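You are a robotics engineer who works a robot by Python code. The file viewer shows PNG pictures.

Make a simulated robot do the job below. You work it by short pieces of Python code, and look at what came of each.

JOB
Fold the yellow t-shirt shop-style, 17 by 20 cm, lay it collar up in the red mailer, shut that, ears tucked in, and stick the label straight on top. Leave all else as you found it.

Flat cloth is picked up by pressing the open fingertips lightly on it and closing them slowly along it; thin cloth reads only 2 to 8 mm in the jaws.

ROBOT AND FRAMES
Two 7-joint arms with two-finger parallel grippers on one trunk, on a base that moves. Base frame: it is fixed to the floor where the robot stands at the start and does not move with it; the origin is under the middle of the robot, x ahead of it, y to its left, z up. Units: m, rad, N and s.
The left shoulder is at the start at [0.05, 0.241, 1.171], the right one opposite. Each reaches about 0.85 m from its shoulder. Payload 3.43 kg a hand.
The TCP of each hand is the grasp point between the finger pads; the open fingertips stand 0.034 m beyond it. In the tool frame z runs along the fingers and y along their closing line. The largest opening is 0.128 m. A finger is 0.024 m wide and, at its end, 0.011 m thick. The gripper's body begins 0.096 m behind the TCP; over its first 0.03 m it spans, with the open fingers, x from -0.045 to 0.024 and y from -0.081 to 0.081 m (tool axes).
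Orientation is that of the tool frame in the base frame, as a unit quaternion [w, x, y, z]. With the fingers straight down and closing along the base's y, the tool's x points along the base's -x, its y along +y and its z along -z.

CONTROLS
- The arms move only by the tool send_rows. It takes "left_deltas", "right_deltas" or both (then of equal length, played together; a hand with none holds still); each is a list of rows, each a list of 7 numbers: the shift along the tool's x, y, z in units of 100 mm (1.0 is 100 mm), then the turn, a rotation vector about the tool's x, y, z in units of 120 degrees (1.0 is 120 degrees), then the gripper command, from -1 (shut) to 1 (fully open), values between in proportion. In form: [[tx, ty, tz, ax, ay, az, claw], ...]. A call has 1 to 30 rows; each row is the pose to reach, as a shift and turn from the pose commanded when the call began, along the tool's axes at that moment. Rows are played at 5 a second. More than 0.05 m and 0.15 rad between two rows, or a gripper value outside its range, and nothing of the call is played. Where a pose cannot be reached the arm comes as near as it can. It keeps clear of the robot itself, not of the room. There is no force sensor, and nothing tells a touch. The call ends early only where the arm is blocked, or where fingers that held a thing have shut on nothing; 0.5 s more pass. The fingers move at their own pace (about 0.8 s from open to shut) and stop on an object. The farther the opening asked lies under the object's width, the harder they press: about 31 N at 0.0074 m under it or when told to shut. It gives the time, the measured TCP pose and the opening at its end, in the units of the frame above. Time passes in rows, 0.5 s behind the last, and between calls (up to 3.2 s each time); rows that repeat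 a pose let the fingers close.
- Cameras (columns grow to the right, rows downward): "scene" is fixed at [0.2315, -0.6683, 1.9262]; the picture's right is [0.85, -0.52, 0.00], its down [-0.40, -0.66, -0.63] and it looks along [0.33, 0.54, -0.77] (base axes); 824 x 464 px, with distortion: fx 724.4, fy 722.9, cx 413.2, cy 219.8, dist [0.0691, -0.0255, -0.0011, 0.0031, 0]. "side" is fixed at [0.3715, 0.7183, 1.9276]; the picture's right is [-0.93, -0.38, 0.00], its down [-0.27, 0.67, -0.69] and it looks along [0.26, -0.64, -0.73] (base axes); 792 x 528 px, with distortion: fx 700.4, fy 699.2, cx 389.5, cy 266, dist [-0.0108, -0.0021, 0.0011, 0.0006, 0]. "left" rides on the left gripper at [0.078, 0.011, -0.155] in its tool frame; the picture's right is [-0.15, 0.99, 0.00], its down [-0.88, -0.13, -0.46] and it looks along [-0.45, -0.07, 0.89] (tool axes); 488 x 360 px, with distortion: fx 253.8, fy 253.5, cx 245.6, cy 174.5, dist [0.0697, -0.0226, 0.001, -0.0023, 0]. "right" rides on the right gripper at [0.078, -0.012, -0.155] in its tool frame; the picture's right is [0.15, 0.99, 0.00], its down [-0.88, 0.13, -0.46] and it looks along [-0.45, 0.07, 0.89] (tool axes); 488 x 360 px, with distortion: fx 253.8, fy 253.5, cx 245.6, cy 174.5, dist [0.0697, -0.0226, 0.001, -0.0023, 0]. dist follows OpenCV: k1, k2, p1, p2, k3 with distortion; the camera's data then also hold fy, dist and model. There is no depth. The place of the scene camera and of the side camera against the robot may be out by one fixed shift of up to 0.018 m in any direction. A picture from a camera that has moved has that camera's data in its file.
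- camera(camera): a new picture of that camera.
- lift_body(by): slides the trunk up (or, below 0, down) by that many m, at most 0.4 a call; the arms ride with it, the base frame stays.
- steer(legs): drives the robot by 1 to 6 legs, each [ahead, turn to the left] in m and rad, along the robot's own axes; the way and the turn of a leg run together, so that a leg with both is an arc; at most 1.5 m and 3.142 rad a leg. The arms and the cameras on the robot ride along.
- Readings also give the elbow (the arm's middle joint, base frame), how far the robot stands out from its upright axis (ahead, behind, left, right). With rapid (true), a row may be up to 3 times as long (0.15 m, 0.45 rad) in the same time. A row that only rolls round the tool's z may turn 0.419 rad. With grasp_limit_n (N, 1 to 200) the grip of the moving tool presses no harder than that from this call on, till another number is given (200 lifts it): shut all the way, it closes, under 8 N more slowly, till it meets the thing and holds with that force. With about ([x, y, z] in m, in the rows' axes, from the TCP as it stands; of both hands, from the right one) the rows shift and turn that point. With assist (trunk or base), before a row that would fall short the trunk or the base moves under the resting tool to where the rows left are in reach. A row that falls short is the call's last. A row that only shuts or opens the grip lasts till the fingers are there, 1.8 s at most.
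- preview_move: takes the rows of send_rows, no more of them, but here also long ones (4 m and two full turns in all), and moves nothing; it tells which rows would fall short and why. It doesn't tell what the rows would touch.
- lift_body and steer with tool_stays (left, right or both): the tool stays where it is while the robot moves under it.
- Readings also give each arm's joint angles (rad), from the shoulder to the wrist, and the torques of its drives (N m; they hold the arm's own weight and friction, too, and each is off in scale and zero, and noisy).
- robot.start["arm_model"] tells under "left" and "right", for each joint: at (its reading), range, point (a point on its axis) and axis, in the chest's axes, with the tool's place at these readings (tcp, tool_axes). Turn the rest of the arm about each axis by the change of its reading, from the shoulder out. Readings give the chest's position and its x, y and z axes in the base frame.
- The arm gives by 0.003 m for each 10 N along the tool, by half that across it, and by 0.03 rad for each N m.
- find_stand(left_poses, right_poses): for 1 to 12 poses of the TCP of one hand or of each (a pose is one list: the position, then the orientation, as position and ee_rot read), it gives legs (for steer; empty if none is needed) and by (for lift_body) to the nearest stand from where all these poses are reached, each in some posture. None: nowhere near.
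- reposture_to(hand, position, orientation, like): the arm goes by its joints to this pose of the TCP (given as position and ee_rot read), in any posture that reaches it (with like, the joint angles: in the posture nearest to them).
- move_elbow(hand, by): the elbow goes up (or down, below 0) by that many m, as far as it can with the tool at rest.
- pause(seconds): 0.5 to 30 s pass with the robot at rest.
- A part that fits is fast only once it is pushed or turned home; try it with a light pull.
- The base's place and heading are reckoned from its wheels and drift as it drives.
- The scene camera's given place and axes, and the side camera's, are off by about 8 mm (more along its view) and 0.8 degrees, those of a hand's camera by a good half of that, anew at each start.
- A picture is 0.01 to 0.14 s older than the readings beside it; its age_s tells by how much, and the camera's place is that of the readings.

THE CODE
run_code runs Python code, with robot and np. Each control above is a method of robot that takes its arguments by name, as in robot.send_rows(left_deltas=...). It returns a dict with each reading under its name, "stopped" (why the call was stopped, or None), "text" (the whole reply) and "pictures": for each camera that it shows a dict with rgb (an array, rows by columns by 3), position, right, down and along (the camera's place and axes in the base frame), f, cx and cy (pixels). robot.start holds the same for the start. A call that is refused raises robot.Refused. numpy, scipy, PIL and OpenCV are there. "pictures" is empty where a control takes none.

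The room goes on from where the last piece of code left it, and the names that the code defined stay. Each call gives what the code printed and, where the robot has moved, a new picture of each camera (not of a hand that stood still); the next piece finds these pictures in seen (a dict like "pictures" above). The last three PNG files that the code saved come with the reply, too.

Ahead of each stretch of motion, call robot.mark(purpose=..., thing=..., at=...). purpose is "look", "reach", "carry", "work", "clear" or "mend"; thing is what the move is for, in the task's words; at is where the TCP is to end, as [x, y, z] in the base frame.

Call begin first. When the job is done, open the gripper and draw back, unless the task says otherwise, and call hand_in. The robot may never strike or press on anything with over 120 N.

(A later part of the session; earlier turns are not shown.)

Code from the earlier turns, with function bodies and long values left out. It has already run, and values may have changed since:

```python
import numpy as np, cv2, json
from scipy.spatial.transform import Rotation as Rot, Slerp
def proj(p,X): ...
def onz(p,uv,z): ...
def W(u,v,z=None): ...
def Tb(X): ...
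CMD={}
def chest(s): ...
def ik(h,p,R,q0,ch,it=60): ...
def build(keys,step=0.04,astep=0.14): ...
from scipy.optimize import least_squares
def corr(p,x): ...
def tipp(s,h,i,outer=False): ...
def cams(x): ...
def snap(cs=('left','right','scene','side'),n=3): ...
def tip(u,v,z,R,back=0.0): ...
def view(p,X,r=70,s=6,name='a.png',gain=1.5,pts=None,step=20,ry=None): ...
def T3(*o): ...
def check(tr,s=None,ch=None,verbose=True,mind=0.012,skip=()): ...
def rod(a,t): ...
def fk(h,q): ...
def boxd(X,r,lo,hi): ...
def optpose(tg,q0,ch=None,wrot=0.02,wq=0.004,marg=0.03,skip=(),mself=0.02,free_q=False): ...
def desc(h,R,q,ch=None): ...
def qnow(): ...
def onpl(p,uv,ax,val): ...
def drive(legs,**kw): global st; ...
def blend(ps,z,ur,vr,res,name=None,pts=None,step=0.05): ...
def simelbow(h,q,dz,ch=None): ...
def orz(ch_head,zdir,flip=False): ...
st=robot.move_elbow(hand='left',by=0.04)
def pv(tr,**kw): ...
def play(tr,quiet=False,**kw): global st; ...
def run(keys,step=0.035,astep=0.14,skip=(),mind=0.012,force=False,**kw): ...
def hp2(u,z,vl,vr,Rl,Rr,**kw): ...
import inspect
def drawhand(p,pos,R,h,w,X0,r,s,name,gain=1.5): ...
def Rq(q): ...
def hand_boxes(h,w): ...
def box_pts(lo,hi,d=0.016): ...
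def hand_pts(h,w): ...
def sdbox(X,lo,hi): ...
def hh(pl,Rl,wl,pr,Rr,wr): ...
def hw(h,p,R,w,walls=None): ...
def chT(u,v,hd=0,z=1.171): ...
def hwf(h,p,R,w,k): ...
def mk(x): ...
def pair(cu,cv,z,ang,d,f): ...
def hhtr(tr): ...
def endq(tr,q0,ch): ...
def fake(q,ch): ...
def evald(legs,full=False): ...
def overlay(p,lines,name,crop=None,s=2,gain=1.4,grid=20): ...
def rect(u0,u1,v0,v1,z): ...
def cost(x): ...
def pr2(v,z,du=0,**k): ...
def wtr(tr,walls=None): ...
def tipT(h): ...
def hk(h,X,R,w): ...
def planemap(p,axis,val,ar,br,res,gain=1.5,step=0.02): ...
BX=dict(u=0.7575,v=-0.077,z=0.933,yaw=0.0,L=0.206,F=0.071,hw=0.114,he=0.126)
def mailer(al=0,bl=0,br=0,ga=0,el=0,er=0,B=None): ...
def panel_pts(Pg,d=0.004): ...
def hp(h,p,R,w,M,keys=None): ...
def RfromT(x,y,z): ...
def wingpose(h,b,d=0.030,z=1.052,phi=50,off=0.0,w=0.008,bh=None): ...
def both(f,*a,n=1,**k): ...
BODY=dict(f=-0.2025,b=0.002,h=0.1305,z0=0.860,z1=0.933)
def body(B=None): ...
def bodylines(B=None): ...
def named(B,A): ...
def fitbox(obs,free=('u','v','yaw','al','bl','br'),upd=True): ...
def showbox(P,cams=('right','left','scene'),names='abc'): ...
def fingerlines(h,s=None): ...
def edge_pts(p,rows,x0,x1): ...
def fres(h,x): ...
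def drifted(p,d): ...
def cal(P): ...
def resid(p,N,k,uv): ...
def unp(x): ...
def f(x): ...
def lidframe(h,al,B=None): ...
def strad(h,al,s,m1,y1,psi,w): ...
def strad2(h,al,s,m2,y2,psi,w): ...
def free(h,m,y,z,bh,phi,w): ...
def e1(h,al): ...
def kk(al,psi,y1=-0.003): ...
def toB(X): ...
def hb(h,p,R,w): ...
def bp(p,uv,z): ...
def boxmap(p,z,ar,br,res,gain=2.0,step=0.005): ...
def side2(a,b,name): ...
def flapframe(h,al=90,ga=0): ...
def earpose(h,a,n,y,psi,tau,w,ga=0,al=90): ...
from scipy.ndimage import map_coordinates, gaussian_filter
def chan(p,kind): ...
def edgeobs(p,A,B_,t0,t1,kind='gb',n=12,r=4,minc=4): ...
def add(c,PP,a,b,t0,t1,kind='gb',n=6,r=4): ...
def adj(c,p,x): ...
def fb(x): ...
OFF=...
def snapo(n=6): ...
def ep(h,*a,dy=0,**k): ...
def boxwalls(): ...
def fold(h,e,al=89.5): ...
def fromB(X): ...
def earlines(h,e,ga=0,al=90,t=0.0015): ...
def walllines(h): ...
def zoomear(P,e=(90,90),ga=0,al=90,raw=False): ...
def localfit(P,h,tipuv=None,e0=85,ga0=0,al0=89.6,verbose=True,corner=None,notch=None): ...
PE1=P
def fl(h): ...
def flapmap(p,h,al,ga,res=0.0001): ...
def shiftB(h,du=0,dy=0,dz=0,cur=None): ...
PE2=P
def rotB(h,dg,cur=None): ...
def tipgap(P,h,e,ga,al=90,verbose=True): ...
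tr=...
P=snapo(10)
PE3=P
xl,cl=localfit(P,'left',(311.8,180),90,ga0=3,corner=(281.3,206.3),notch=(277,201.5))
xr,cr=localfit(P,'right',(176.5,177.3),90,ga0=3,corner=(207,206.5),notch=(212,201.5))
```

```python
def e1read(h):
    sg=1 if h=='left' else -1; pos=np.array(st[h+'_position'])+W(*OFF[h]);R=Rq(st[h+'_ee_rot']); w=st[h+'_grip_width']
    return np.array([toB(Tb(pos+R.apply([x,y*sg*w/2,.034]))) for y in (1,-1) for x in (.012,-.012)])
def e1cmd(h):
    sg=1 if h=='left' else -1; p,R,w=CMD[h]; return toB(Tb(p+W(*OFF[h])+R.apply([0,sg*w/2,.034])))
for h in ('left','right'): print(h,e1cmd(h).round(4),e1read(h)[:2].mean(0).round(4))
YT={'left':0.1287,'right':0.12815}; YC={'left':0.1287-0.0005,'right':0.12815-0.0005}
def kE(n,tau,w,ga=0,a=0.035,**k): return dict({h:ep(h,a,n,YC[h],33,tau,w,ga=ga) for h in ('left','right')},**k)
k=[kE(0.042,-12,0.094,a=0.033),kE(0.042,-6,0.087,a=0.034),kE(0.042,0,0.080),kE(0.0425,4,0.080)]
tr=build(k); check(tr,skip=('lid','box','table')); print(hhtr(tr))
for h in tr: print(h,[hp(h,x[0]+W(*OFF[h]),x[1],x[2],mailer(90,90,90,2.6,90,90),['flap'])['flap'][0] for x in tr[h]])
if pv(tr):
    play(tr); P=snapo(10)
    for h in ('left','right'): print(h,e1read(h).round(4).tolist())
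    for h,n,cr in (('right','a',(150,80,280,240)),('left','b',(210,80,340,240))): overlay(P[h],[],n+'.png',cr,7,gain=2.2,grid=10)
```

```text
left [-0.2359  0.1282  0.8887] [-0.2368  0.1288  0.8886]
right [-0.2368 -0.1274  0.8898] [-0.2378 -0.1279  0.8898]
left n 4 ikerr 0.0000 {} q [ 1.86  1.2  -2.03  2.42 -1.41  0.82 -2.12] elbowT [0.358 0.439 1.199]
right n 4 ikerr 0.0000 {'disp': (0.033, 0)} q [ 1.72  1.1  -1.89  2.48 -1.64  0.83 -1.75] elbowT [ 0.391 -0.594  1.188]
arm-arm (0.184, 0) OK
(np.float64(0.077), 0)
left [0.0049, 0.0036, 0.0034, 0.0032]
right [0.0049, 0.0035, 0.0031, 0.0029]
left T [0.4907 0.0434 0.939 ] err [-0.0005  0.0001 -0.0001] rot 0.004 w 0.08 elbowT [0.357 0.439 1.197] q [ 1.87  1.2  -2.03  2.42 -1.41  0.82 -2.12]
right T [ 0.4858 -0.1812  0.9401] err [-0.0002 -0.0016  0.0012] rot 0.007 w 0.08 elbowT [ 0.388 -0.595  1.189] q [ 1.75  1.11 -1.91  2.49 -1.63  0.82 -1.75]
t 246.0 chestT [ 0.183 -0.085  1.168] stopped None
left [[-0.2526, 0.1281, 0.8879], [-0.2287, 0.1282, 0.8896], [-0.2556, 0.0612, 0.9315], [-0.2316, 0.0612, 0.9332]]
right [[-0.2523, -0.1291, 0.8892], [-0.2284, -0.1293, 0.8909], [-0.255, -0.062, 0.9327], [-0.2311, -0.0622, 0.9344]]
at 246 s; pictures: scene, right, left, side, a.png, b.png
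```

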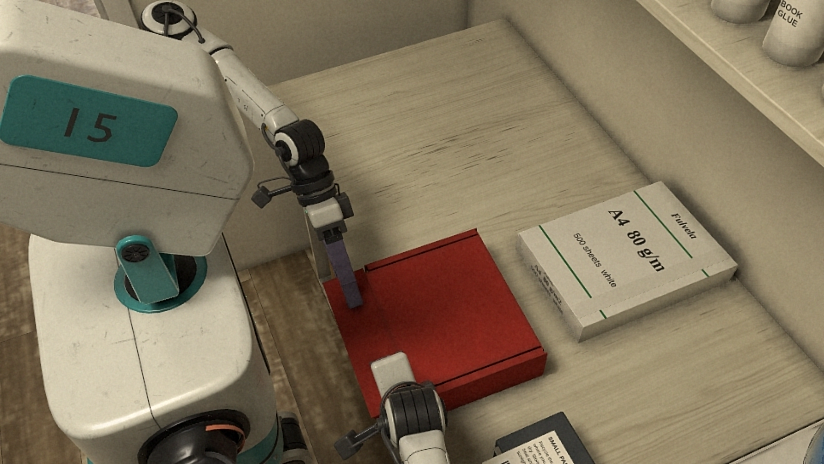

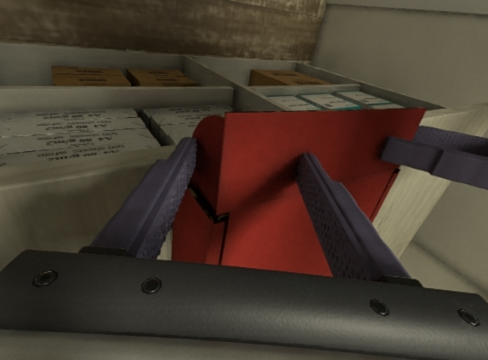

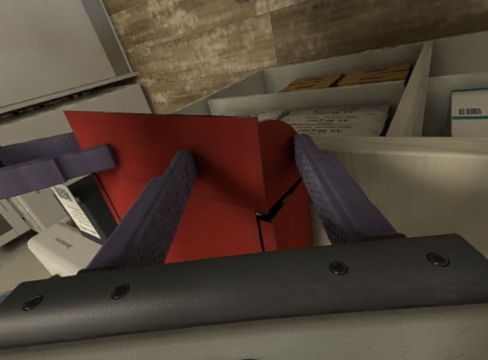

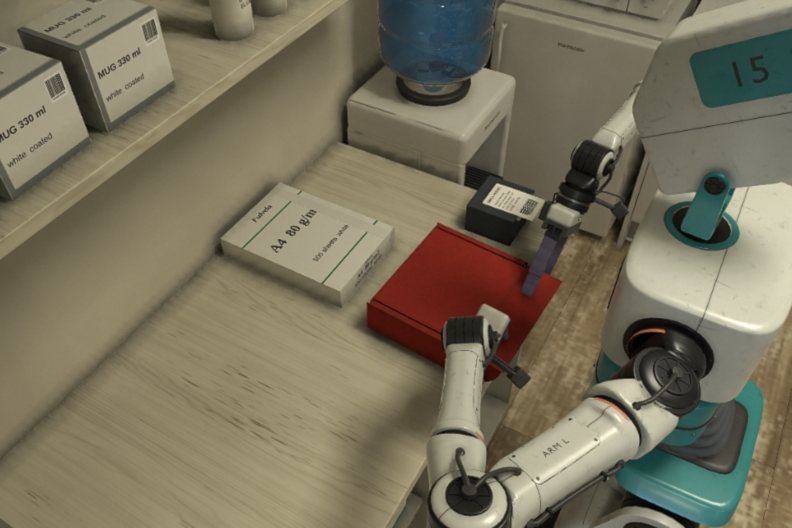

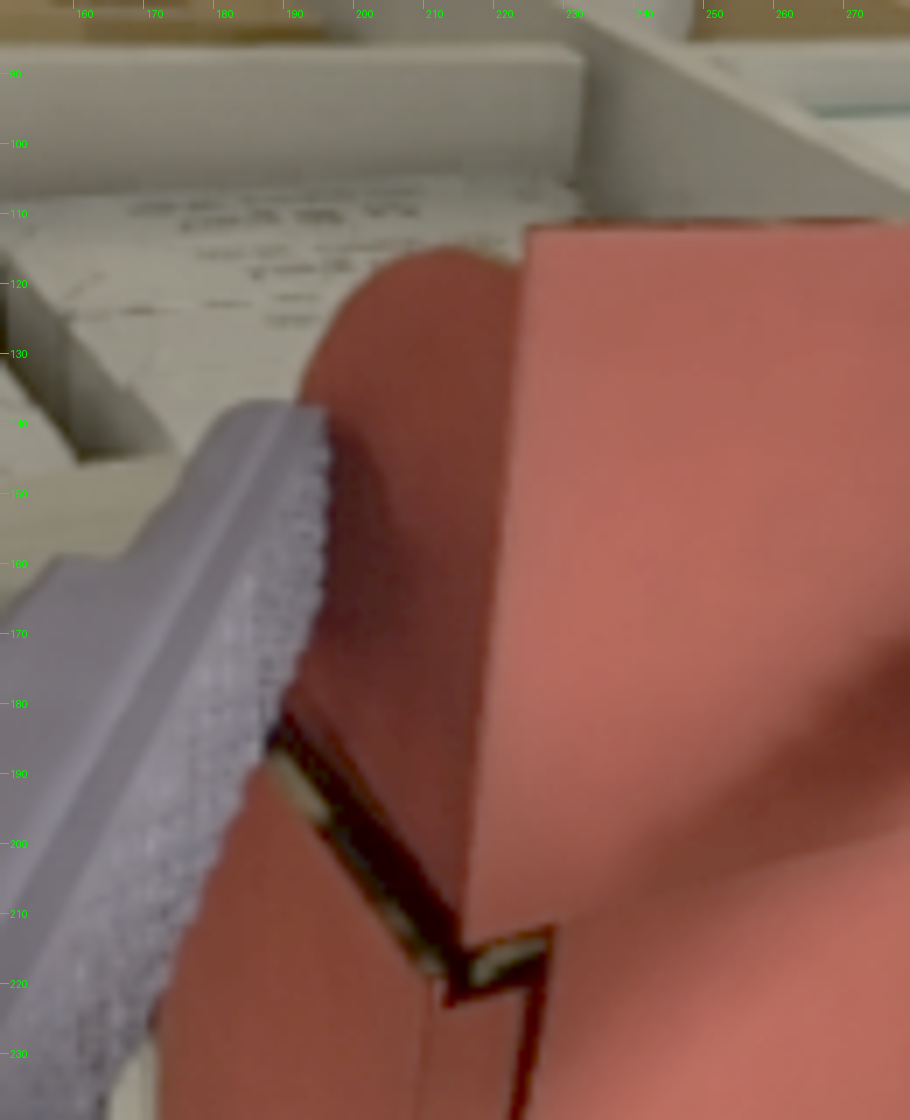

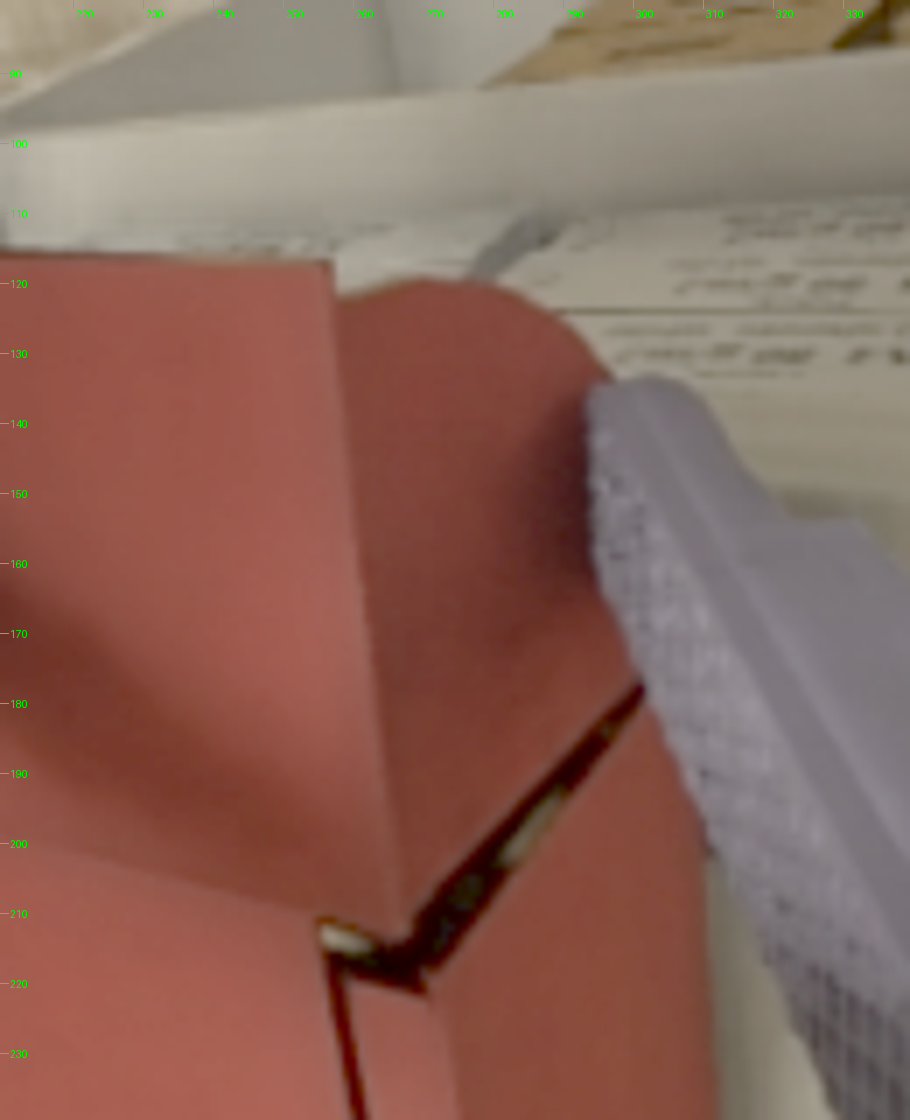

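```python
PE4=P
def fixedfit(P,verbose=True):
    N=body(); ob=[]
    for c,a,b,t0,t1,n in (('scene','FLt','BLt',0.15,0.95,8),('scene','FRb','BRb',0.3,0.95,8),('scene','BLt','BRt',0.1,0.9,8),('scene','BRt','BRb',0.2,0.8,3),('side','FRt','BRt',0.3,0.95,6),('side','BLt','BRt',0.1,0.9,8),('side','FLb','BLb',0.3,0.95,8),('side','BLt','BLb',0.2,0.8,3)):
        p=P[c]; q=dict(p,rgb=np.repeat((p['rgb'][...,0].astype(float)-p['rgb'][...,1])[...,None],3,2))
        ob+=[(p,(a,b),uv) for uv in edgeobs(q,N[a],N[b],t0,t1,'r',n,5,3)]
    def geo(x):
        B=dict(BX,u=x[0],v=x[1],yaw=x[2]); N=body(B); c=(N['FLb']+N['FRb'])/2; ax=N['FLb']-N['FRb']; Q=Rot.from_rotvec(-x[3]*ax/np.linalg.norm(ax))
        return {k:c+Q.apply(v-c) for k,v in N.items()}
    s=least_squares(lambda x:np.concatenate([resid(p,geo(x),k,uv) for p,k,uv in ob]),[BX['u'],BX['v'],BX['yaw'],0],loss='soft_l1',f_scale=0.5)
    if verbose: print('u %.4f v %.4f yaw %.4f tip %.2f deg'%(s.x[0],s.x[1],s.x[2],np.degrees(s.x[3])),'med',np.median(abs(s.fun)).round(2),len(ob))
    return s.x
for PP in (PE1,PE2,PE3,PE4): fixedfit(PP)
print(BX)
overlay(P['right'],earlines('right',90,4)+walllines('right'),'a.png',(150,80,280,270),6,gain=2.2,grid=10); overlay(P['left'],earlines('left',90,4)+walllines('left'),'b.png',(210,80,340,270),6,gain=2.2,grid=10)
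```

```text
u 0.7328 v -0.0788 yaw -0.0422 tip -0.33 deg med 0.47 39
u 0.7330 v -0.0791 yaw -0.0452 tip -0.42 deg med 0.54 39
u 0.7337 v -0.0793 yaw -0.0480 tip -0.44 deg med 0.46 40
u 0.7296 v -0.0834 yaw -0.0485 tip 0.87 deg med 0.59 52
{'u': np.float64(0.7310712748836172), 'v': np.float64(-0.07939420787089542), 'z': np.float64(0.9313459259260286), 'yaw': np.float64(-0.04486686003003021), 'L': 0.2052, 'F': 0.071, 'hw': np.float64(0.11432424949316795), 'he': np.float64(0.12482424949316795)}
at 246 s; pictures: a.png, b.png
```

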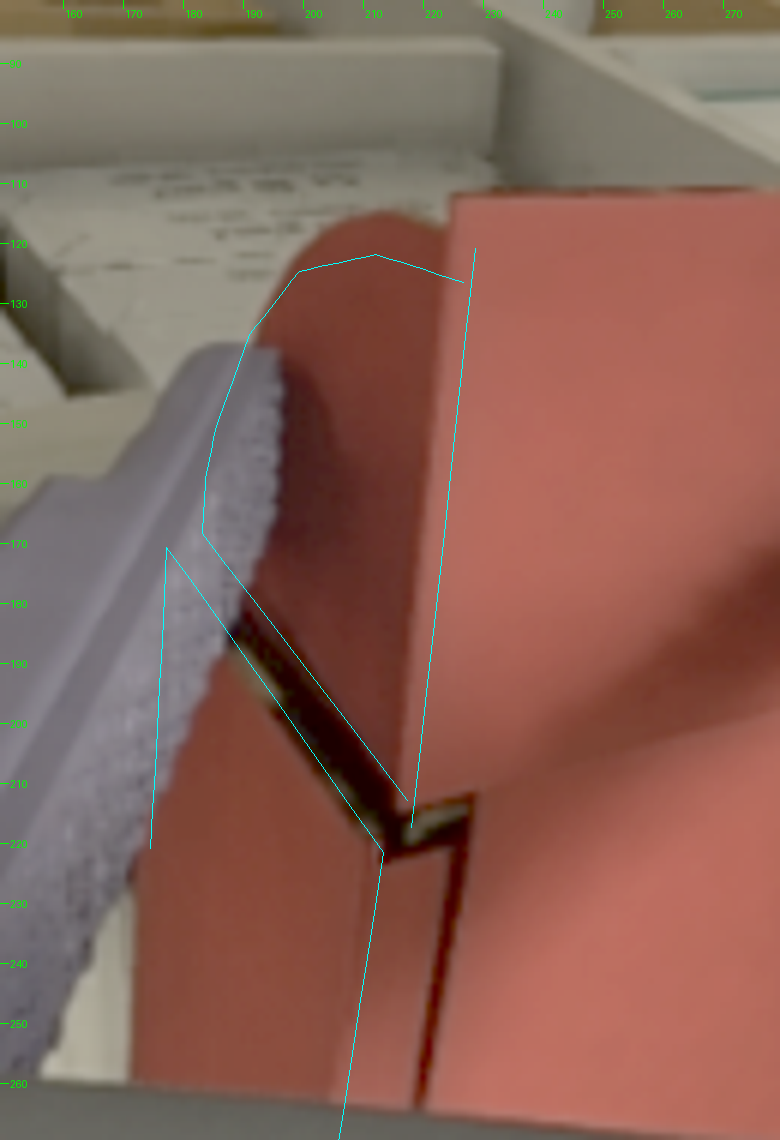

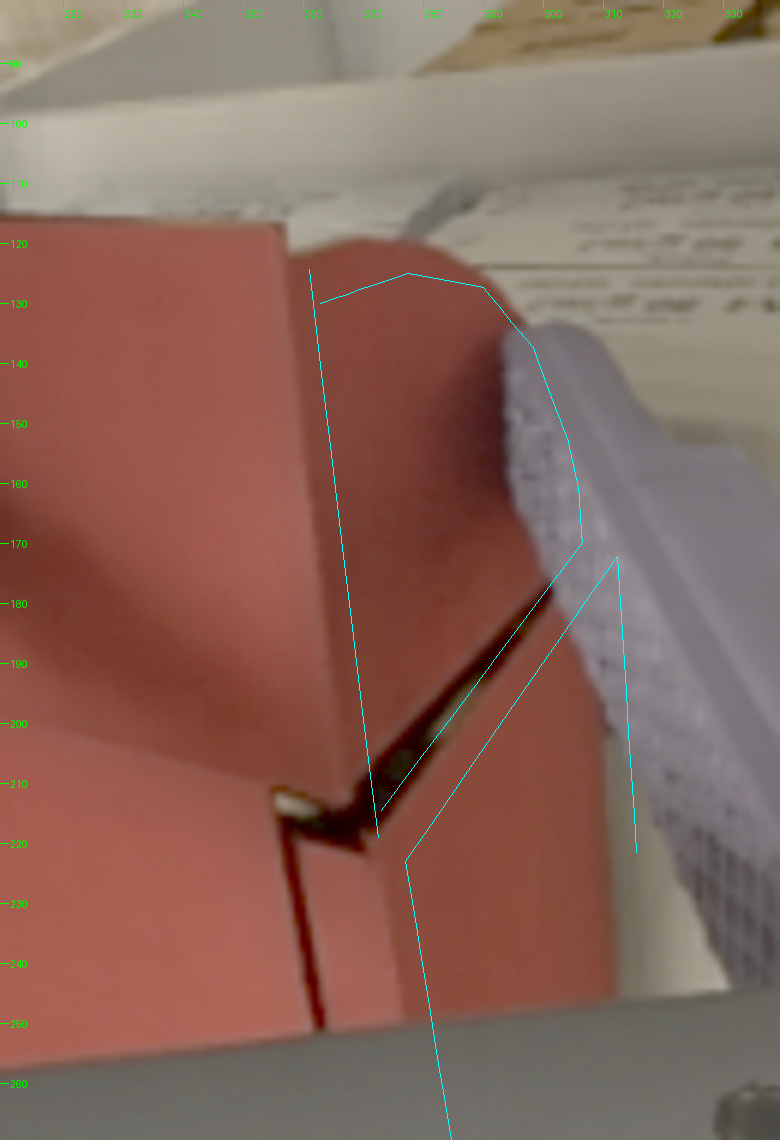

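```python
BX.update(u=0.7311-0.0035,v=-0.0834,yaw=-0.047)
def holdpose(h,a,n,y,psi,tau,chi,w):
    """the outer finger's robot-side pad corner at (a,n,y); chi swings the inner finger back over the lid"""
    sg=1 if h=='left' else -1; H,A,N,Y=flapframe(h,90,0); R=Rot.from_euler('z',sg*np.radians(chi))*earpose(h,0,0,0,psi,tau,w)[1]
    return (W(*(H+a*A+n*N+y*Y-OFF[h]))-R.apply([0.012,sg*w/2,0.034]),R,w)
def corners(h,c):
    sg=1 if h=='left' else -1; p,R,w=c; return np.array([toB(Tb(p+W(*OFF[h])+R.apply([x,y*sg*w/2,.034]))) for y in (1,-1) for x in (.012,-.012)])
for chi,tau in ((28,-12),(33,-12),(33,-18)):
    c=holdpose('right',0.036,0.046,0.128,33,tau,chi,0.10); cam=c[0]+c[1].apply([0.078,-0.012,-0.155]); T=W(*earlines('right',90,6)[0][1]); t=c[1].inv().apply(T-cam)
    ze=0.09/(-t[0]/t[2]); print(chi,tau,corners('right',c).round(4).tolist(),'cam',toB(Tb(cam)).round(3),'tip y/z %.3f finger edge %.3f'%(-t[1]/t[2],0.038/ze),'x/z %.2f'%(t[0]/t[2]))
def drv(ga,y=0.1287,dn=0.0): return ep('left',0.036,0.0425+dn,y,33,5,0.080,ga=ga)
k=[{'left':ep('left',0.036,0.037,0.132,33,2,0.080),'right':holdpose('right',0.046,0.038,0.131,33,-2,10,0.086)},{'right':holdpose('right',0.036,0.040,0.132,33,-14,31,0.10)}]
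tr=build(k,astep=0.13); check(tr,skip=('lid','box','table')); print(hhtr(tr))
for h in tr: print(h,[(hp(h,x[0]+W(*OFF[h]),x[1],x[2],mailer(90,90,90,2.6,88,88),['flap','lid'])['flap'][0],min(hb(h,*x).values())) for x in tr[h]])
q1=endq(tr,{h:np.array(st[h+'_joint angles']) for h in tr},chest(st)); ch3=chT(0.06,-0.085); q2={h:ik(h,*tr[h][-1][:2],q1[h],ch3)[0] for h in tr}; print(q2)
sv=dict(CMD); CMD.update({h:tr[h][-1] for h in tr}); t2=build([{'left':drv(g),'right':holdpose('right',0.036,0.046,0.128,33,-14,31,0.10)} for g in (0,8,16,22)]); check(t2,s=fake(q2,ch3),ch=ch3,skip=('lid','box','table')); print(hhtr(t2),[hb('left',*x) for x in t2['left'][-2:]]); CMD.update(sv)
```

```text
28 -12 [[-0.2412, -0.128, 0.8853], [-0.2205, -0.139, 0.8804], [-0.1918, -0.0593, 0.9386], [-0.1711, -0.0703, 0.9336]] cam [-0.295 -0.176  1.074] tip y/z 0.155 finger edge 0.199 x/z -0.47
33 -12 [[-0.2412, -0.128, 0.8853], [-0.2215, -0.1408, 0.8804], [-0.186, -0.0638, 0.9386], [-0.1663, -0.0766, 0.9336]] cam [-0.299 -0.171  1.074] tip y/z 0.145 finger edge 0.194 x/z -0.46
33 -18 [[-0.2412, -0.128, 0.8853], [-0.2221, -0.1404, 0.8779], [-0.1814, -0.0668, 0.9371], [-0.1623, -0.0793, 0.9297]] cam [-0.283 -0.182  1.076] tip y/z 0.138 finger edge 0.200 x/z -0.47
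left n 6 ikerr 0.0002 {} q [ 1.88  1.19 -2.02  2.4  -1.34  0.85 -2.14] elbowT [0.359 0.438 1.2  ]
right n 6 ikerr 0.0002 {} q [ 1.74  1.17 -1.9   2.42 -1.58  0.79 -1.28] elbowT [ 0.372 -0.604  1.185]
arm-arm (0.2, 0) OK
(np.float64(0.102), 0)
left [(0.0077, 0.0261), (0.0098, 0.0281), (0.0098, 0.0281), (0.0098, 0.0281), (0.0098, 0.0281), (0.0098, 0.0281)]
right [(0.0043, 0.0161), (0.007, 0.0119), (0.007, 0.0094), (0.0089, 0.0115), (0.012, 0.014), (0.021, 0.0196)]
{'left': array([ 1.8026,  0.9537, -1.9527,  1.9334, -1.0978,  0.9005, -2.4375]), 'right': array([ 1.6959,  0.9416, -1.8455,  1.9391, -1.2839,  0.8122, -1.6279])}
left n 4 ikerr 0.0001 {} q [ 1.8   1.09 -2.11  2.24 -1.87  0.53 -2.07] elbowT [0.267 0.423 1.197]
right n 4 ikerr 0.0001 {} q [ 1.69  0.93 -1.85  1.94 -1.3   0.8  -1.62] elbowT [ 0.31  -0.563  1.189]
arm-arm (0.229, 0) OK
(np.float64(0.12), 0) [{'lw': 0.0149, 'rw': 0.171, 'fw': 0.0149, 'tab': 0.0137}, {'lw': 0.0098, 'rw': 0.1709, 'fw': 0.0098, 'tab': 0.008}]
at 246 s; pictures: none, as the robot has not moved
```

```python
robot.mark(purpose='mend',thing='red mailer',at=[float(x) for x in tr['right'][-1][0]])
if pv(tr) and play(tr):
    drive([[-0.125,0]],tool_stays='both'); print(st['stopped'])
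    P=snapo(8); fixedfit(P)
    for h in ('left','right'): print(h,e1read(h).round(4).tolist())
    overlay(P['right'],earlines('right',85,3)+walllines('right'),'a.png',(130,60,300,270),5,gain=2.2,grid=10); overlay(P['left'],earlines('left',85,3)+walllines('left'),'b.png',(190,60,360,270),5,gain=2.2,grid=10)
```

```text
left T [0.4885 0.0441 0.9449] err [-0.0004  0.0006  0.0002] rot 0.005 w 0.08 elbowT [0.358 0.438 1.199] q [ 1.88  1.2  -2.01  2.4  -1.34  0.86 -2.14]
right T [ 0.5176 -0.1986  0.9425] err [-0.0003 -0.0016  0.0001] rot 0.005 w 0.1004 elbowT [ 0.37  -0.606  1.181] q [ 1.71  1.18 -1.87  2.42 -1.57  0.8  -1.28]
t 247.8 chestT [ 0.183 -0.085  1.168] stopped None
left T [0.4873 0.0442 0.9446] err [0. 0. 0.] rot 0.000 w 0.08 elbowT [0.298 0.398 1.207] q [ 1.8   0.95 -1.95  1.92 -1.09  0.9  -2.45]
right T [ 0.5158 -0.1984  0.9422] err [0. 0. 0.] rot 0.000 w 0.1004 elbowT [ 0.305 -0.567  1.186] q [ 1.68  0.95 -1.82  1.94 -1.29  0.83 -1.62]
t 250.8 chestT [ 0.057 -0.086  1.17 ] stopped None
None
u 0.7297 v -0.0832 yaw -0.0379 tip -0.73 deg med 0.59 51
left [[-0.2547, 0.1323, 0.8937], [-0.2307, 0.1323, 0.8946], [-0.2564, 0.0654, 0.9376], [-0.2324, 0.0654, 0.9385]]
right [[-0.2433, -0.1336, 0.8911], [-0.2234, -0.1456, 0.8853], [-0.1886, -0.0681, 0.944], [-0.1687, -0.0801, 0.9382]]
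at 251 s; pictures: scene, right, left, side, a.png, b.png
```

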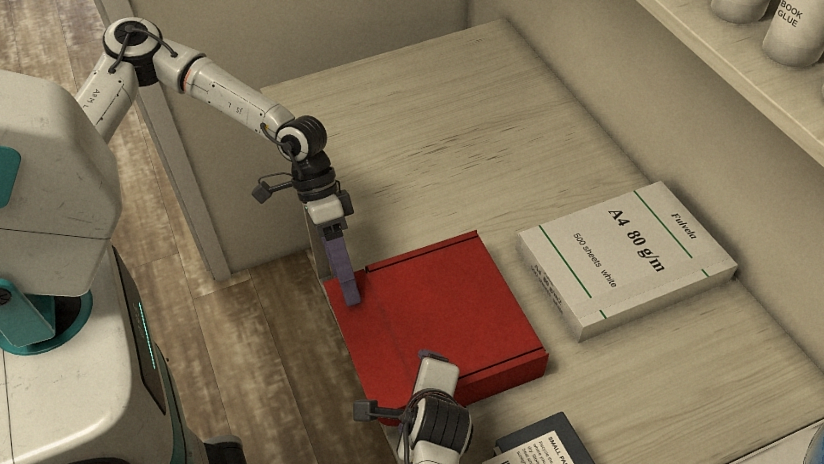

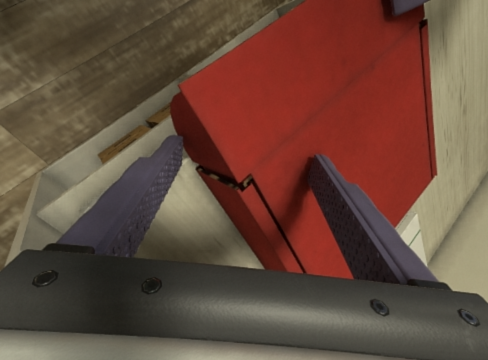

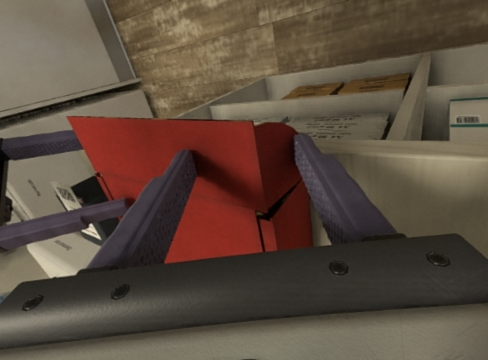

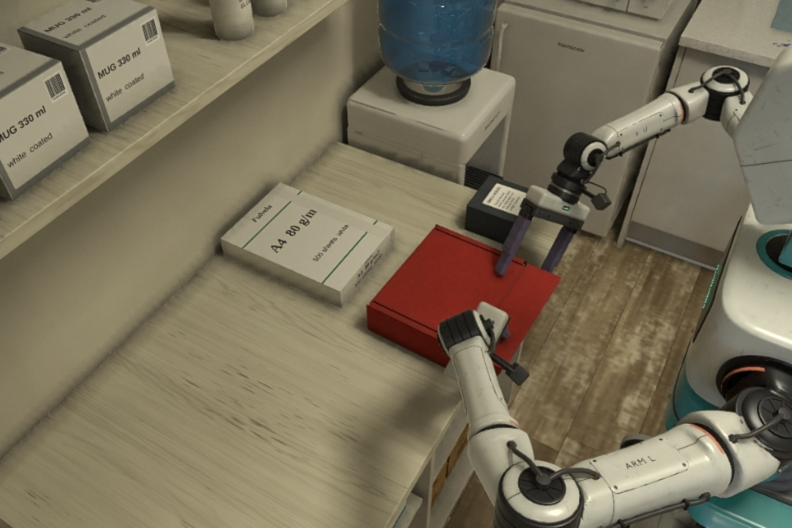

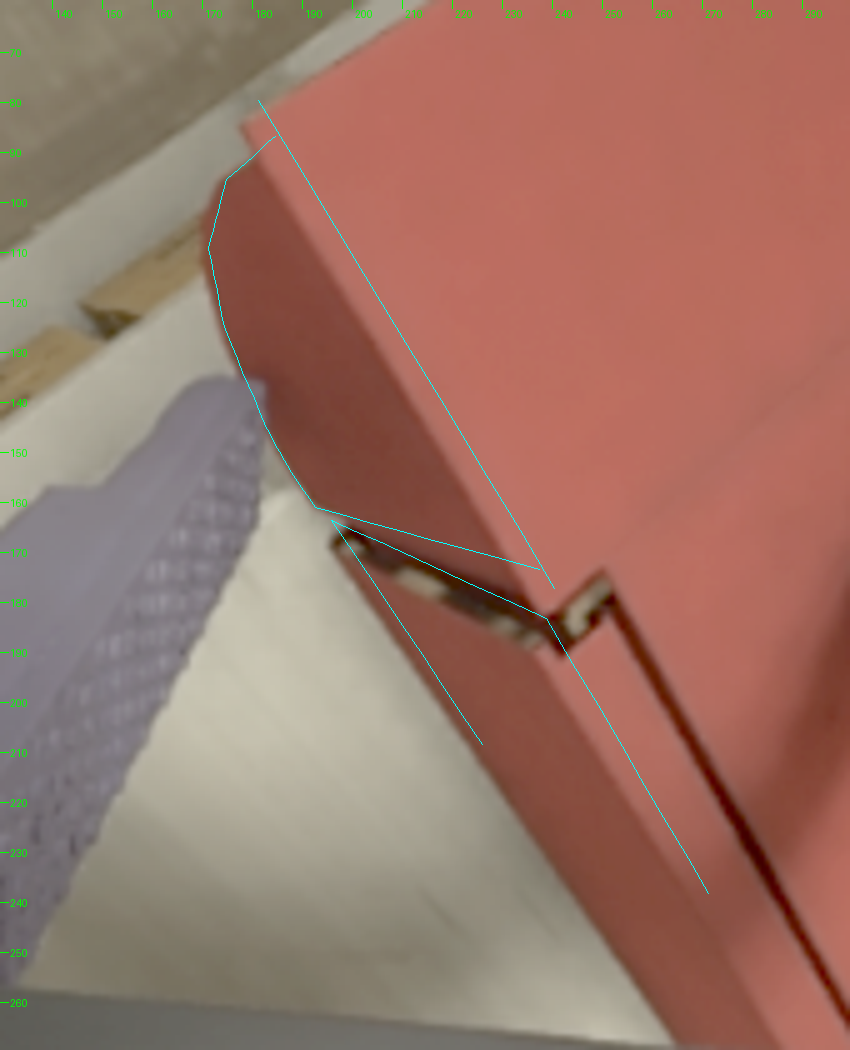

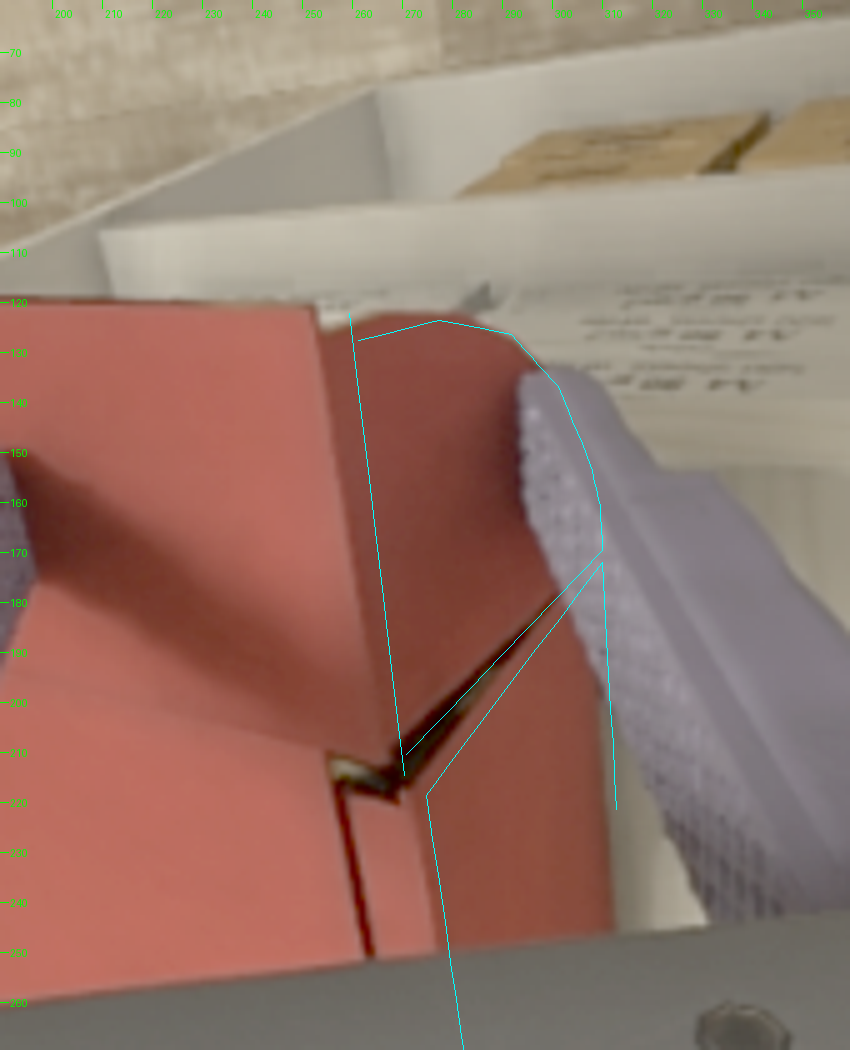

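```python
PE5=P
def chan(p,kind):
    a=p['rgb'].astype(float)
    return a[...,1]+a[...,2] if kind=='gb' else a[...,0] if kind=='r' else a[...,0]-a[...,1] if kind=='c' else a.sum(2)
def fit2(P,h,pts,e0,ga0,arc=(),iters=3,verbose=True,tilt=False):
    p=P[h]; sg=1 if h=='left' else -1; K='L' if h=='left' else 'R'; N=body(); c0=W(*N['F'+K+'t']); cb=W(*N['F'+K+'b']); ax=W(*(N['FLb']-N['FRb'])); ax/=np.linalg.norm(ax)
    def geo(x):
        H,A,Nn,Y=flapframe(h,x[4],x[5]); c=H+(BX['he']+.0018)*Y-.0015*Nn; E=earlines(h,x[6],x[5],x[4])[0]
        G={'wb':(N['F'+K+'b'],N['B'+K+'b']),'wt':(N['F'+K+'t'],N['B'+K+'t']),'fs':(c,c+0.071*A),'tip':E[1],'ct':N['F'+K+'t'],'cb':N['F'+K+'b'],'notch':c,'fc':c+FL*A,'le':(E[0],E[1])}
        for i in range(1,7): G['a%d'%i]=(E[i],E[i+1])
        return G
    def cam(x):
        Rz=Rot.from_euler('z',x[3])*Rot.from_rotvec(ax*np.radians(x[7])); q=dict(p,position=cb+Rz.apply(p['position']-cb)+W(x[0],x[1],x[2]))
        for k in ('right','down','along'): q[k]=Rz.apply(p[k])
        return q,Rz
    x=np.array([0,0,0,0,89.9,ga0,e0,0],float); x0=x.copy()
    for it in range(iters):
        ob=[(k,uv) for k,uv in pts.items()]*2; G=geo(x); q=cam(x)[0]
        if it or not pts:
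            ob+=[('wb',uv) for uv in edgeobs(q,*G['wb'],*WB[h],'c',14,3,3)]+[('wt',uv) for uv in edgeobs(q,*G['wt'],0.02,0.3,'r',14,2.5,2)]+[('fs',uv) for uv in edgeobs(q,*G['fs'],0.08,0.88,'r',12,3,2)]
            for k,t0,t1 in arc: ob+=[(k,uv) for uv in edgeobs(q,*G[k],t0,t1,'c',4,3,3)]
        def f(x):
            G=geo(x); q=cam(x)[0]; r=[]
            for k,uv in ob: r+=resid(q,{'a':G[k][0],'b':G[k][1]},('a','b'),uv) if isinstance(G[k],tuple) else list(np.array(resid(q,{'a':G[k]},'a',uv))*.6)
            return np.r_[np.array(r)/0.25,x[0]/.004,x[1]/.004,x[2]/.0005,x[3]/.008,(x[4]-x0[4])/.4,(x[5]-ga0)/5,(x[6]-e0)/20,x[7]/(1 if tilt else .01)]
        s=least_squares(f,x,loss='soft_l1',x_scale=[.001,.001,.001,.01,1,1,1,1]); x=s.x
    G=geo(x); T=toB(G['tip']); q,Rz=cam(x); pos=np.array(st[h+'_position'])+W(*OFF[h]);R=Rq(st[h+'_ee_rot'])
    E=np.array([toB(Tb(cb+Rz.apply(pos+R.apply([a,sg*st[h+'_grip_width']/2,.034])-cb)+W(*x[:3]))) for a in (.012,-.012)])
    if verbose: print(h,'shift mm',(x[:3]*1000).round(1),'dyaw %.4f al %.2f ga %.1f e %.1f tilt %.1f'%tuple(x[3:]),'| tip inside %.2f, before wall %.1f'%((BODY['h']-sg*T[1])*1000,(BODY['f']-T[0])*1000),'| E1 inside',((BODY['h']-sg*E[:,1])*1000).round(2),'med',np.median(abs(s.fun[:-8])).round(2),len(ob))
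    return x,q
FL=0.072; WB={'left':(0.2,0.55),'right':(0.03,0.6)}
ARC=[('a1',0.1,0.9),('a2',0.1,0.9),('a4',0.3,0.9),('a5',0.1,0.9)]
xr,cr=fit2(P,'right',{'ct':(236.5,188.5),'cb':(195.5,168),'notch':(237.5,183),'tip':(193,161.5),'fc':(177.5,84)},87,3,ARC[:2])
xl,cl=fit2(P,'left',{'ct':(272.5,218),'notch':(267.3,213.8),'fc':(252.5,121.3)},85,3)
overlay(cr,earlines('right',xr[6],xr[5],xr[4])+walllines('right'),'a.png',(150,70,280,230),7,gain=2.2,grid=10); overlay(cl,earlines('left',xl[6],xl[5],xl[4])+walllines('left'),'b.png',(220,100,350,260),7,gain=2.2,grid=10)
```

```text
right shift mm [-2.   3.4  0.5] dyaw -0.0136 al 89.59 ga 1.5 e 87.7 tilt 0.0 | tip inside 0.70, before wall 8.3 | E1 inside [ -0.11 -12.36] med 0.63 57
left shift mm [ 0.9  2.6 -0.1] dyaw -0.0037 al 89.70 ga 0.6 e 85.0 tilt -0.0 | tip inside -2.45, before wall 9.2 | E1 inside [-5.49 -5.37] med 0.62 36
at 251 s; pictures: a.png, b.png
```

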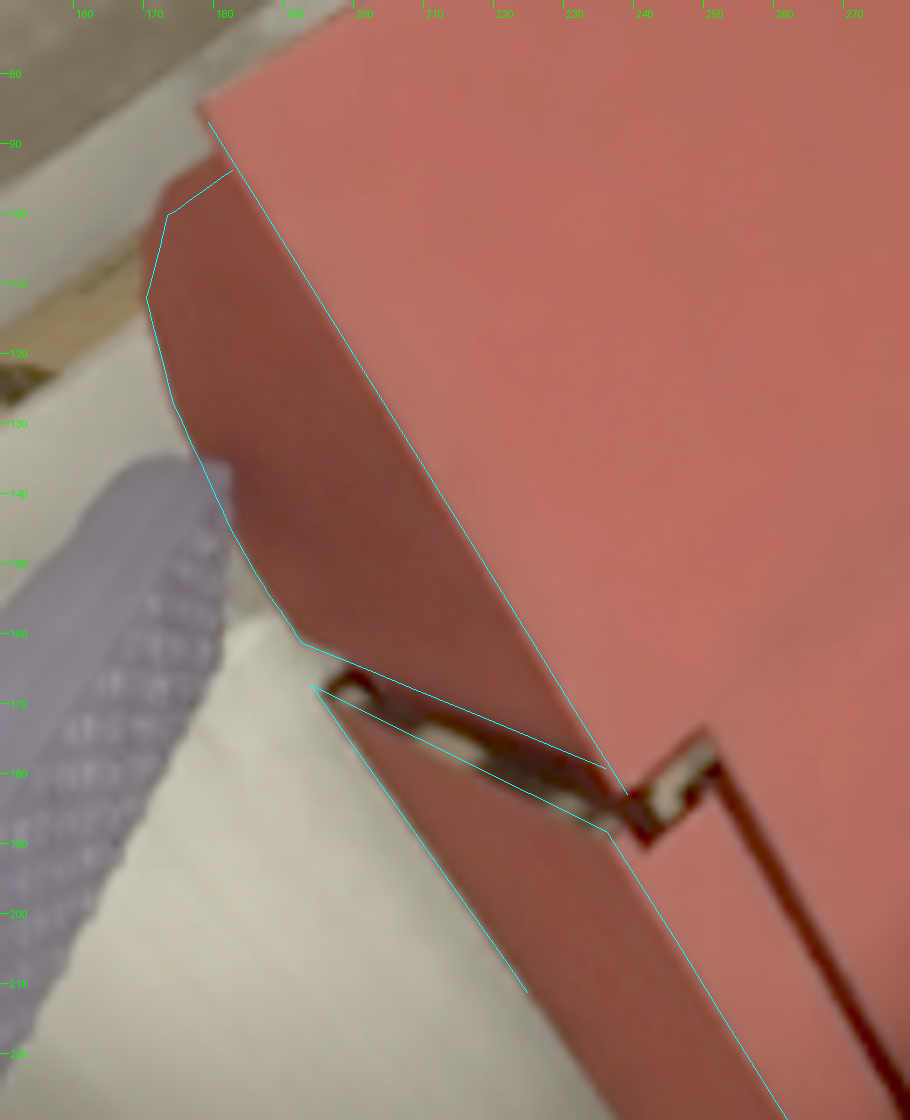

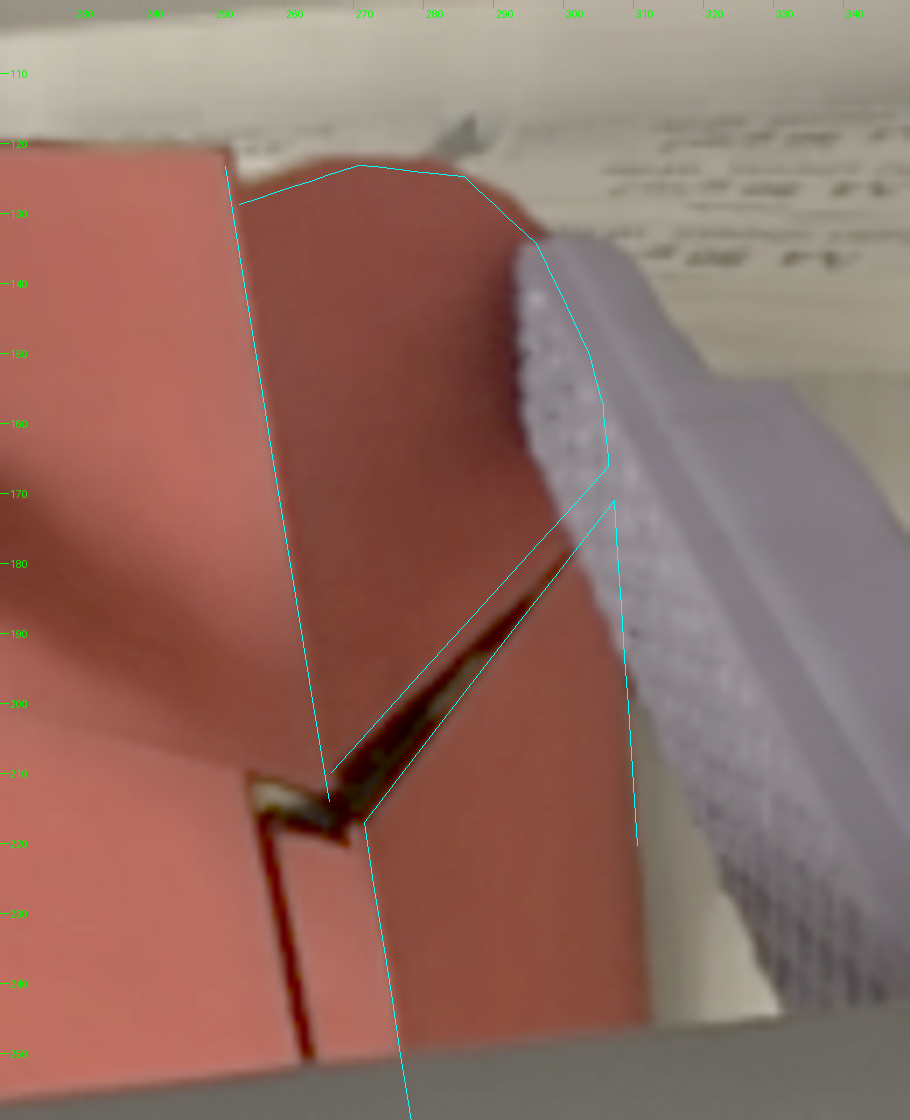

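```python
def Mcam(p): return np.array([p['right'],p['down'],p['along']]).T
C2T={}
for h in ('left','right'):
    p=P[h]; M=Mcam(p); C2T[h]=(M.T@(np.array(st[h+'_position'])+W(*OFF[h])-p['position']),M.T@Rq(st[h+'_ee_rot']).as_matrix())
def fakest(PP,w):
    s={}
    for h in ('left','right'):
        M=Mcam(PP[h]); s[h+'_position']=PP[h]['position']+M@C2T[h][0]-W(*OFF[h]); q=Rot.from_matrix(M@C2T[h][1]).as_quat(); s[h+'_ee_rot']=[q[3],*q[:3]]; s[h+'_grip_width']=w
    return s
st_keep,BXk,WBk=st,dict(BX),dict(WB)
BX.update(u=0.7311+0.001,v=-0.0794,yaw=-0.043); WB={'left':(0.03,0.4),'right':(0.03,0.4)}
st=fakest(PE3,0.100); fit2(PE3,'left',{'ct':(281.3,206.3),'notch':(277,201.5),'tip':(311.8,180),'cb':(316.5,186.5)},90,2.5,[('a1',0.2,0.8)]); fit2(PE3,'right',{'ct':(207,206.5),'notch':(212,201.5),'tip':(176.5,177.3),'cb':(171.7,186.8)},90,2.5)
st=fakest(PE2,0.100); fit2(PE2,'left',{'ct':(279.8,203.8),'notch':(276.3,199),'tip':(312.3,183),'cb':(315,191.3)},89,2.5,[('a1',0.2,0.8)]); fit2(PE2,'right',{'ct':(210,203.7),'notch':(214.3,199),'tip':(175.5,182),'cb':(174.8,190.5)},87,2.5)
st=fakest(PE1,0.100); fit2(PE1,'left',{'ct':(271.6,201.5),'notch':(268,196.6),'tip':(316,183.5),'cb':(308.3,189.5)},80,2.5)
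st,WB=st_keep,WBk; BX.update(BXk)
fc=fromB([BODY['f'],0,0])+[0.0005,-0.003,0]; BX['yaw']=-0.039; d=fc-fromB([BODY['f'],0,0]); BX['u']+=d[0]; BX['v']+=d[1]; print(BX)
xr,cr=fit2(P,'right',{'ct':(236.5,188.5),'cb':(195.5,168),'notch':(237.5,183),'tip':(193,161.5),'fc':(177.5,84)},87,3,ARC[:2])
xl,cl=fit2(P,'left',{'ct':(272.5,218),'notch':(267.3,213.8),'fc':(252.5,121.3)},83,2)
```

```text
left shift mm [-1.5  0.5  1.8] dyaw 0.0029 al 89.79 ga 3.2 e 89.6 tilt 0.0 | tip inside 2.83, before wall 6.0 | E1 inside [0.13 0.18] med 0.59 41
right shift mm [-0.3 -1.4  1.4] dyaw -0.0019 al 89.77 ga 1.5 e 90.1 tilt 0.0 | tip inside 3.44, before wall 8.0 | E1 inside [-0.25 -0.35] med 0.47 41
left shift mm [-0.1  0.8  2.2] dyaw 0.0022 al 89.79 ga 2.5 e 88.4 tilt 0.0 | tip inside 1.45, before wall 6.8 | E1 inside [-0.78 -0.77] med 0.42 40
right shift mm [ 0.2 -2.1  2.9] dyaw 0.0007 al 89.73 ga 1.7 e 86.7 tilt 0.0 | tip inside -0.47, before wall 7.8 | E1 inside [-3.4  -3.51] med 0.42 40
left shift mm [0.3 0.6 1.7] dyaw 0.0009 al 89.83 ga 2.6 e 79.6 tilt 0.0 | tip inside -8.60, before wall 6.8 | E1 inside [-7.48 -7.44] med 0.38 37
{'u': np.float64(0.7281696383493919), 'v': np.float64(-0.08478150177524849), 'z': np.float64(0.9313459259260286), 'yaw': -0.039, 'L': 0.2052, 'F': 0.071, 'hw': np.float64(0.11432424949316795), 'he': np.float64(0.12482424949316795)}
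right shift mm [-0.5  0.4  0.5] dyaw -0.0057 al 89.59 ga 1.5 e 87.7 tilt 0.0 | tip inside 0.70, before wall 8.3 | E1 inside [ -0.1  -12.35] med 0.64 57
left shift mm [ 0.2 -0.3  0. ] dyaw 0.0030 al 89.72 ga 0.6 e 83.0 tilt 0.0 | tip inside -4.73, before wall 9.1 | E1 inside [-5.65 -5.5 ] med 0.59 36
at 251 s; pictures: none, as the robot has not moved
```

```python
src=inspect.getsource(fit2).replace('def fit2(','def fit3(').replace("[('wb',uv) for uv in edgeobs(q,*G['wb'],*WB[h],'c',14,3,3)]+","").replace('x[2]/.0005','x[2]/.0001').replace('x[3]/.008','x[3]/.004')
exec(src)
st_keep,BXk=st,dict(BX)
BX.update(u=0.7311+0.001,v=-0.0794,yaw=-0.043)
st=fakest(PE3,0.100); fit3(PE3,'left',{'ct':(281.3,206.3),'notch':(277,201.5),'tip':(311.8,180)},90,2.5,[('a1',0.2,0.8)]); fit3(PE3,'right',{'ct':(207,206.5),'notch':(212,201.5),'tip':(176.5,177.3)},90,2.5)
st=fakest(PE2,0.100); fit3(PE2,'left',{'ct':(279.8,203.8),'notch':(276.3,199),'tip':(312.3,183)},89,2.5,[('a1',0.2,0.8)]); fit3(PE2,'right',{'ct':(210,203.7),'notch':(214.3,199),'tip':(175.5,182)},87,2.5)
st=fakest(PE1,0.100); fit3(PE1,'left',{'ct':(271.6,201.5),'notch':(268,196.6),'tip':(316,183.5)},80,2.5)
st=st_keep; BX.update(BXk)
xr,cr=fit3(P,'right',{'ct':(236.5,188.5),'notch':(237.5,183),'tip':(193,161.5),'fc':(177.5,84)},87,3,ARC[:2])
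xl,cl=fit3(P,'left',{'ct':(272.5,218),'notch':(267.3,213.8),'fc':(252.5,121.3)},83,2)
overlay(P['right'],[],'a.png',(180,150,260,200),14,gain=2.4,grid=5)
```

```text
left shift mm [-0.7 -0.5  0. ] dyaw 0.0003 al 89.74 ga 3.7 e 89.8 tilt 0.0 | tip inside 3.11, before wall 5.6 | E1 inside [0.98 1.09] med 0.31 29
right shift mm [ 0.6 -0.7 -0. ] dyaw -0.0036 al 89.61 ga 1.9 e 90.3 tilt 0.0 | tip inside 3.63, before wall 7.7 | E1 inside [0.64 0.5 ] med 0.29 27
left shift mm [ 0.7 -0.4  0. ] dyaw -0.0012 al 89.77 ga 2.9 e 88.7 tilt -0.0 | tip inside 1.82, before wall 6.4 | E1 inside [0.18 0.26] med 0.16 29
right shift mm [ 1.3 -0.7 -0. ] dyaw -0.0012 al 89.60 ga 2.3 e 87.1 tilt 0.0 | tip inside -0.02, before wall 7.4 | E1 inside [-1.85 -2.  ] med 0.22 27
left shift mm [ 0.9 -0.4  0. ] dyaw 0.0000 al 89.75 ga 3.0 e 79.9 tilt 0.0 | tip inside -8.23, before wall 6.4 | E1 inside [-6.54 -6.49] med 0.19 26
right shift mm [ 0.   0.6 -0. ] dyaw 0.0006 al 89.64 ga 1.8 e 87.8 tilt 0.0 | tip inside 0.80, before wall 7.8 | E1 inside [ -0.11 -12.24] med 0.44 41
left shift mm [ 0.1 -0.3 -0. ] dyaw -0.0014 al 89.74 ga 1.0 e 83.0 tilt -0.0 | tip inside -4.73, before wall 8.7 | E1 inside [-5.88 -5.63] med 0.61 25
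at 251 s; pictures: a.png
```

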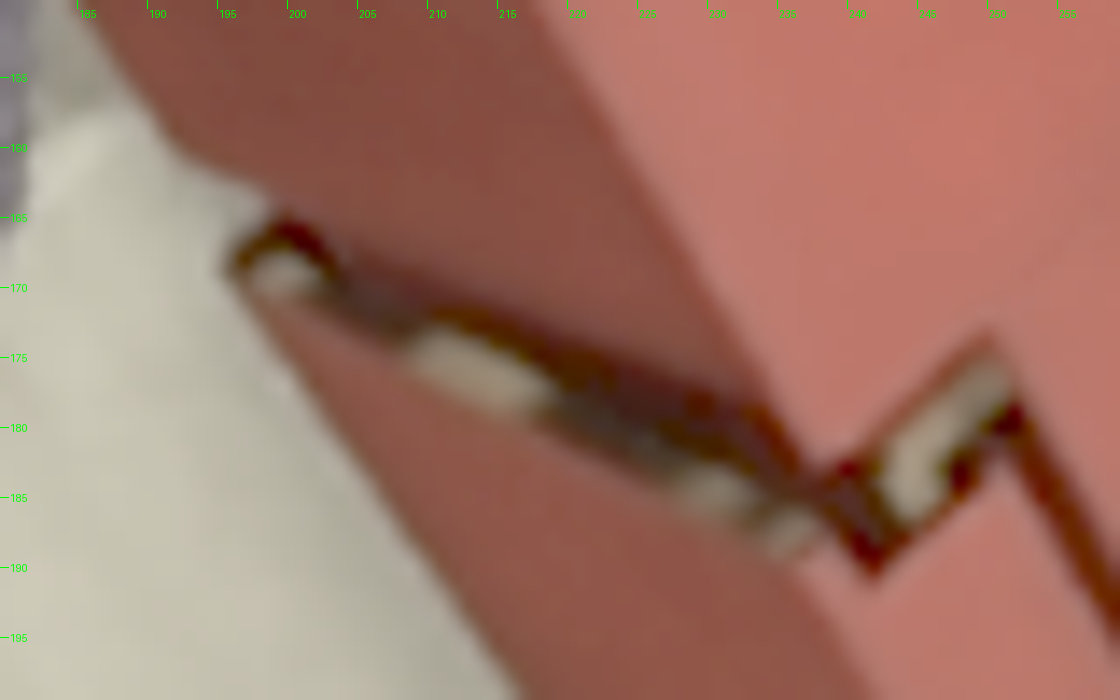

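```python
robot.mark(purpose='work',thing='red mailer',at=[float(x) for x in drv(22)[0]])
kr=shiftB('right',0,-0.0021,-0.0072)
tr=build([{'right':kr,'left':shiftB('left',0.001,-0.002,-0.001),'n':2},{'left':shiftB('left',0.002,-0.0074,-0.0036),'n':2}])
play(tr); P=snapo(8)
for h in ('left','right'): print(h,e1read(h).round(4).tolist())
overlay(P['right'],[],'a.png',(160,70,270,200),8,gain=2.4,grid=10); overlay(P['left'],[],'b.png',(235,105,345,235),8,gain=2.4,grid=10)
```

```text
left T [0.489  0.0365 0.9412] err [ 0.     -0.0002  0.0002] rot 0.003 w 0.08 elbowT [0.303 0.393 1.206] q [ 1.79  0.93 -1.95  1.92 -1.1   0.89 -2.44]
right T [ 0.5168 -0.1969  0.9389] err [ 0.0009 -0.0007  0.0039] rot 0.019 w 0.1006 elbowT [ 0.305 -0.568  1.183] q [ 1.66  0.96 -1.82  1.94 -1.31  0.8  -1.62]
t 251.8 chestT [ 0.057 -0.086  1.17 ] stopped None
left [[-0.2522, 0.1282, 0.8904], [-0.2282, 0.128, 0.8913], [-0.2545, 0.0613, 0.9341], [-0.2305, 0.0611, 0.935]]
right [[-0.2435, -0.1281, 0.8872], [-0.2236, -0.1402, 0.8815], [-0.1886, -0.0638, 0.9418], [-0.1687, -0.0759, 0.9361]]
at 252 s; pictures: scene, right, left, side, a.png, b.png
```

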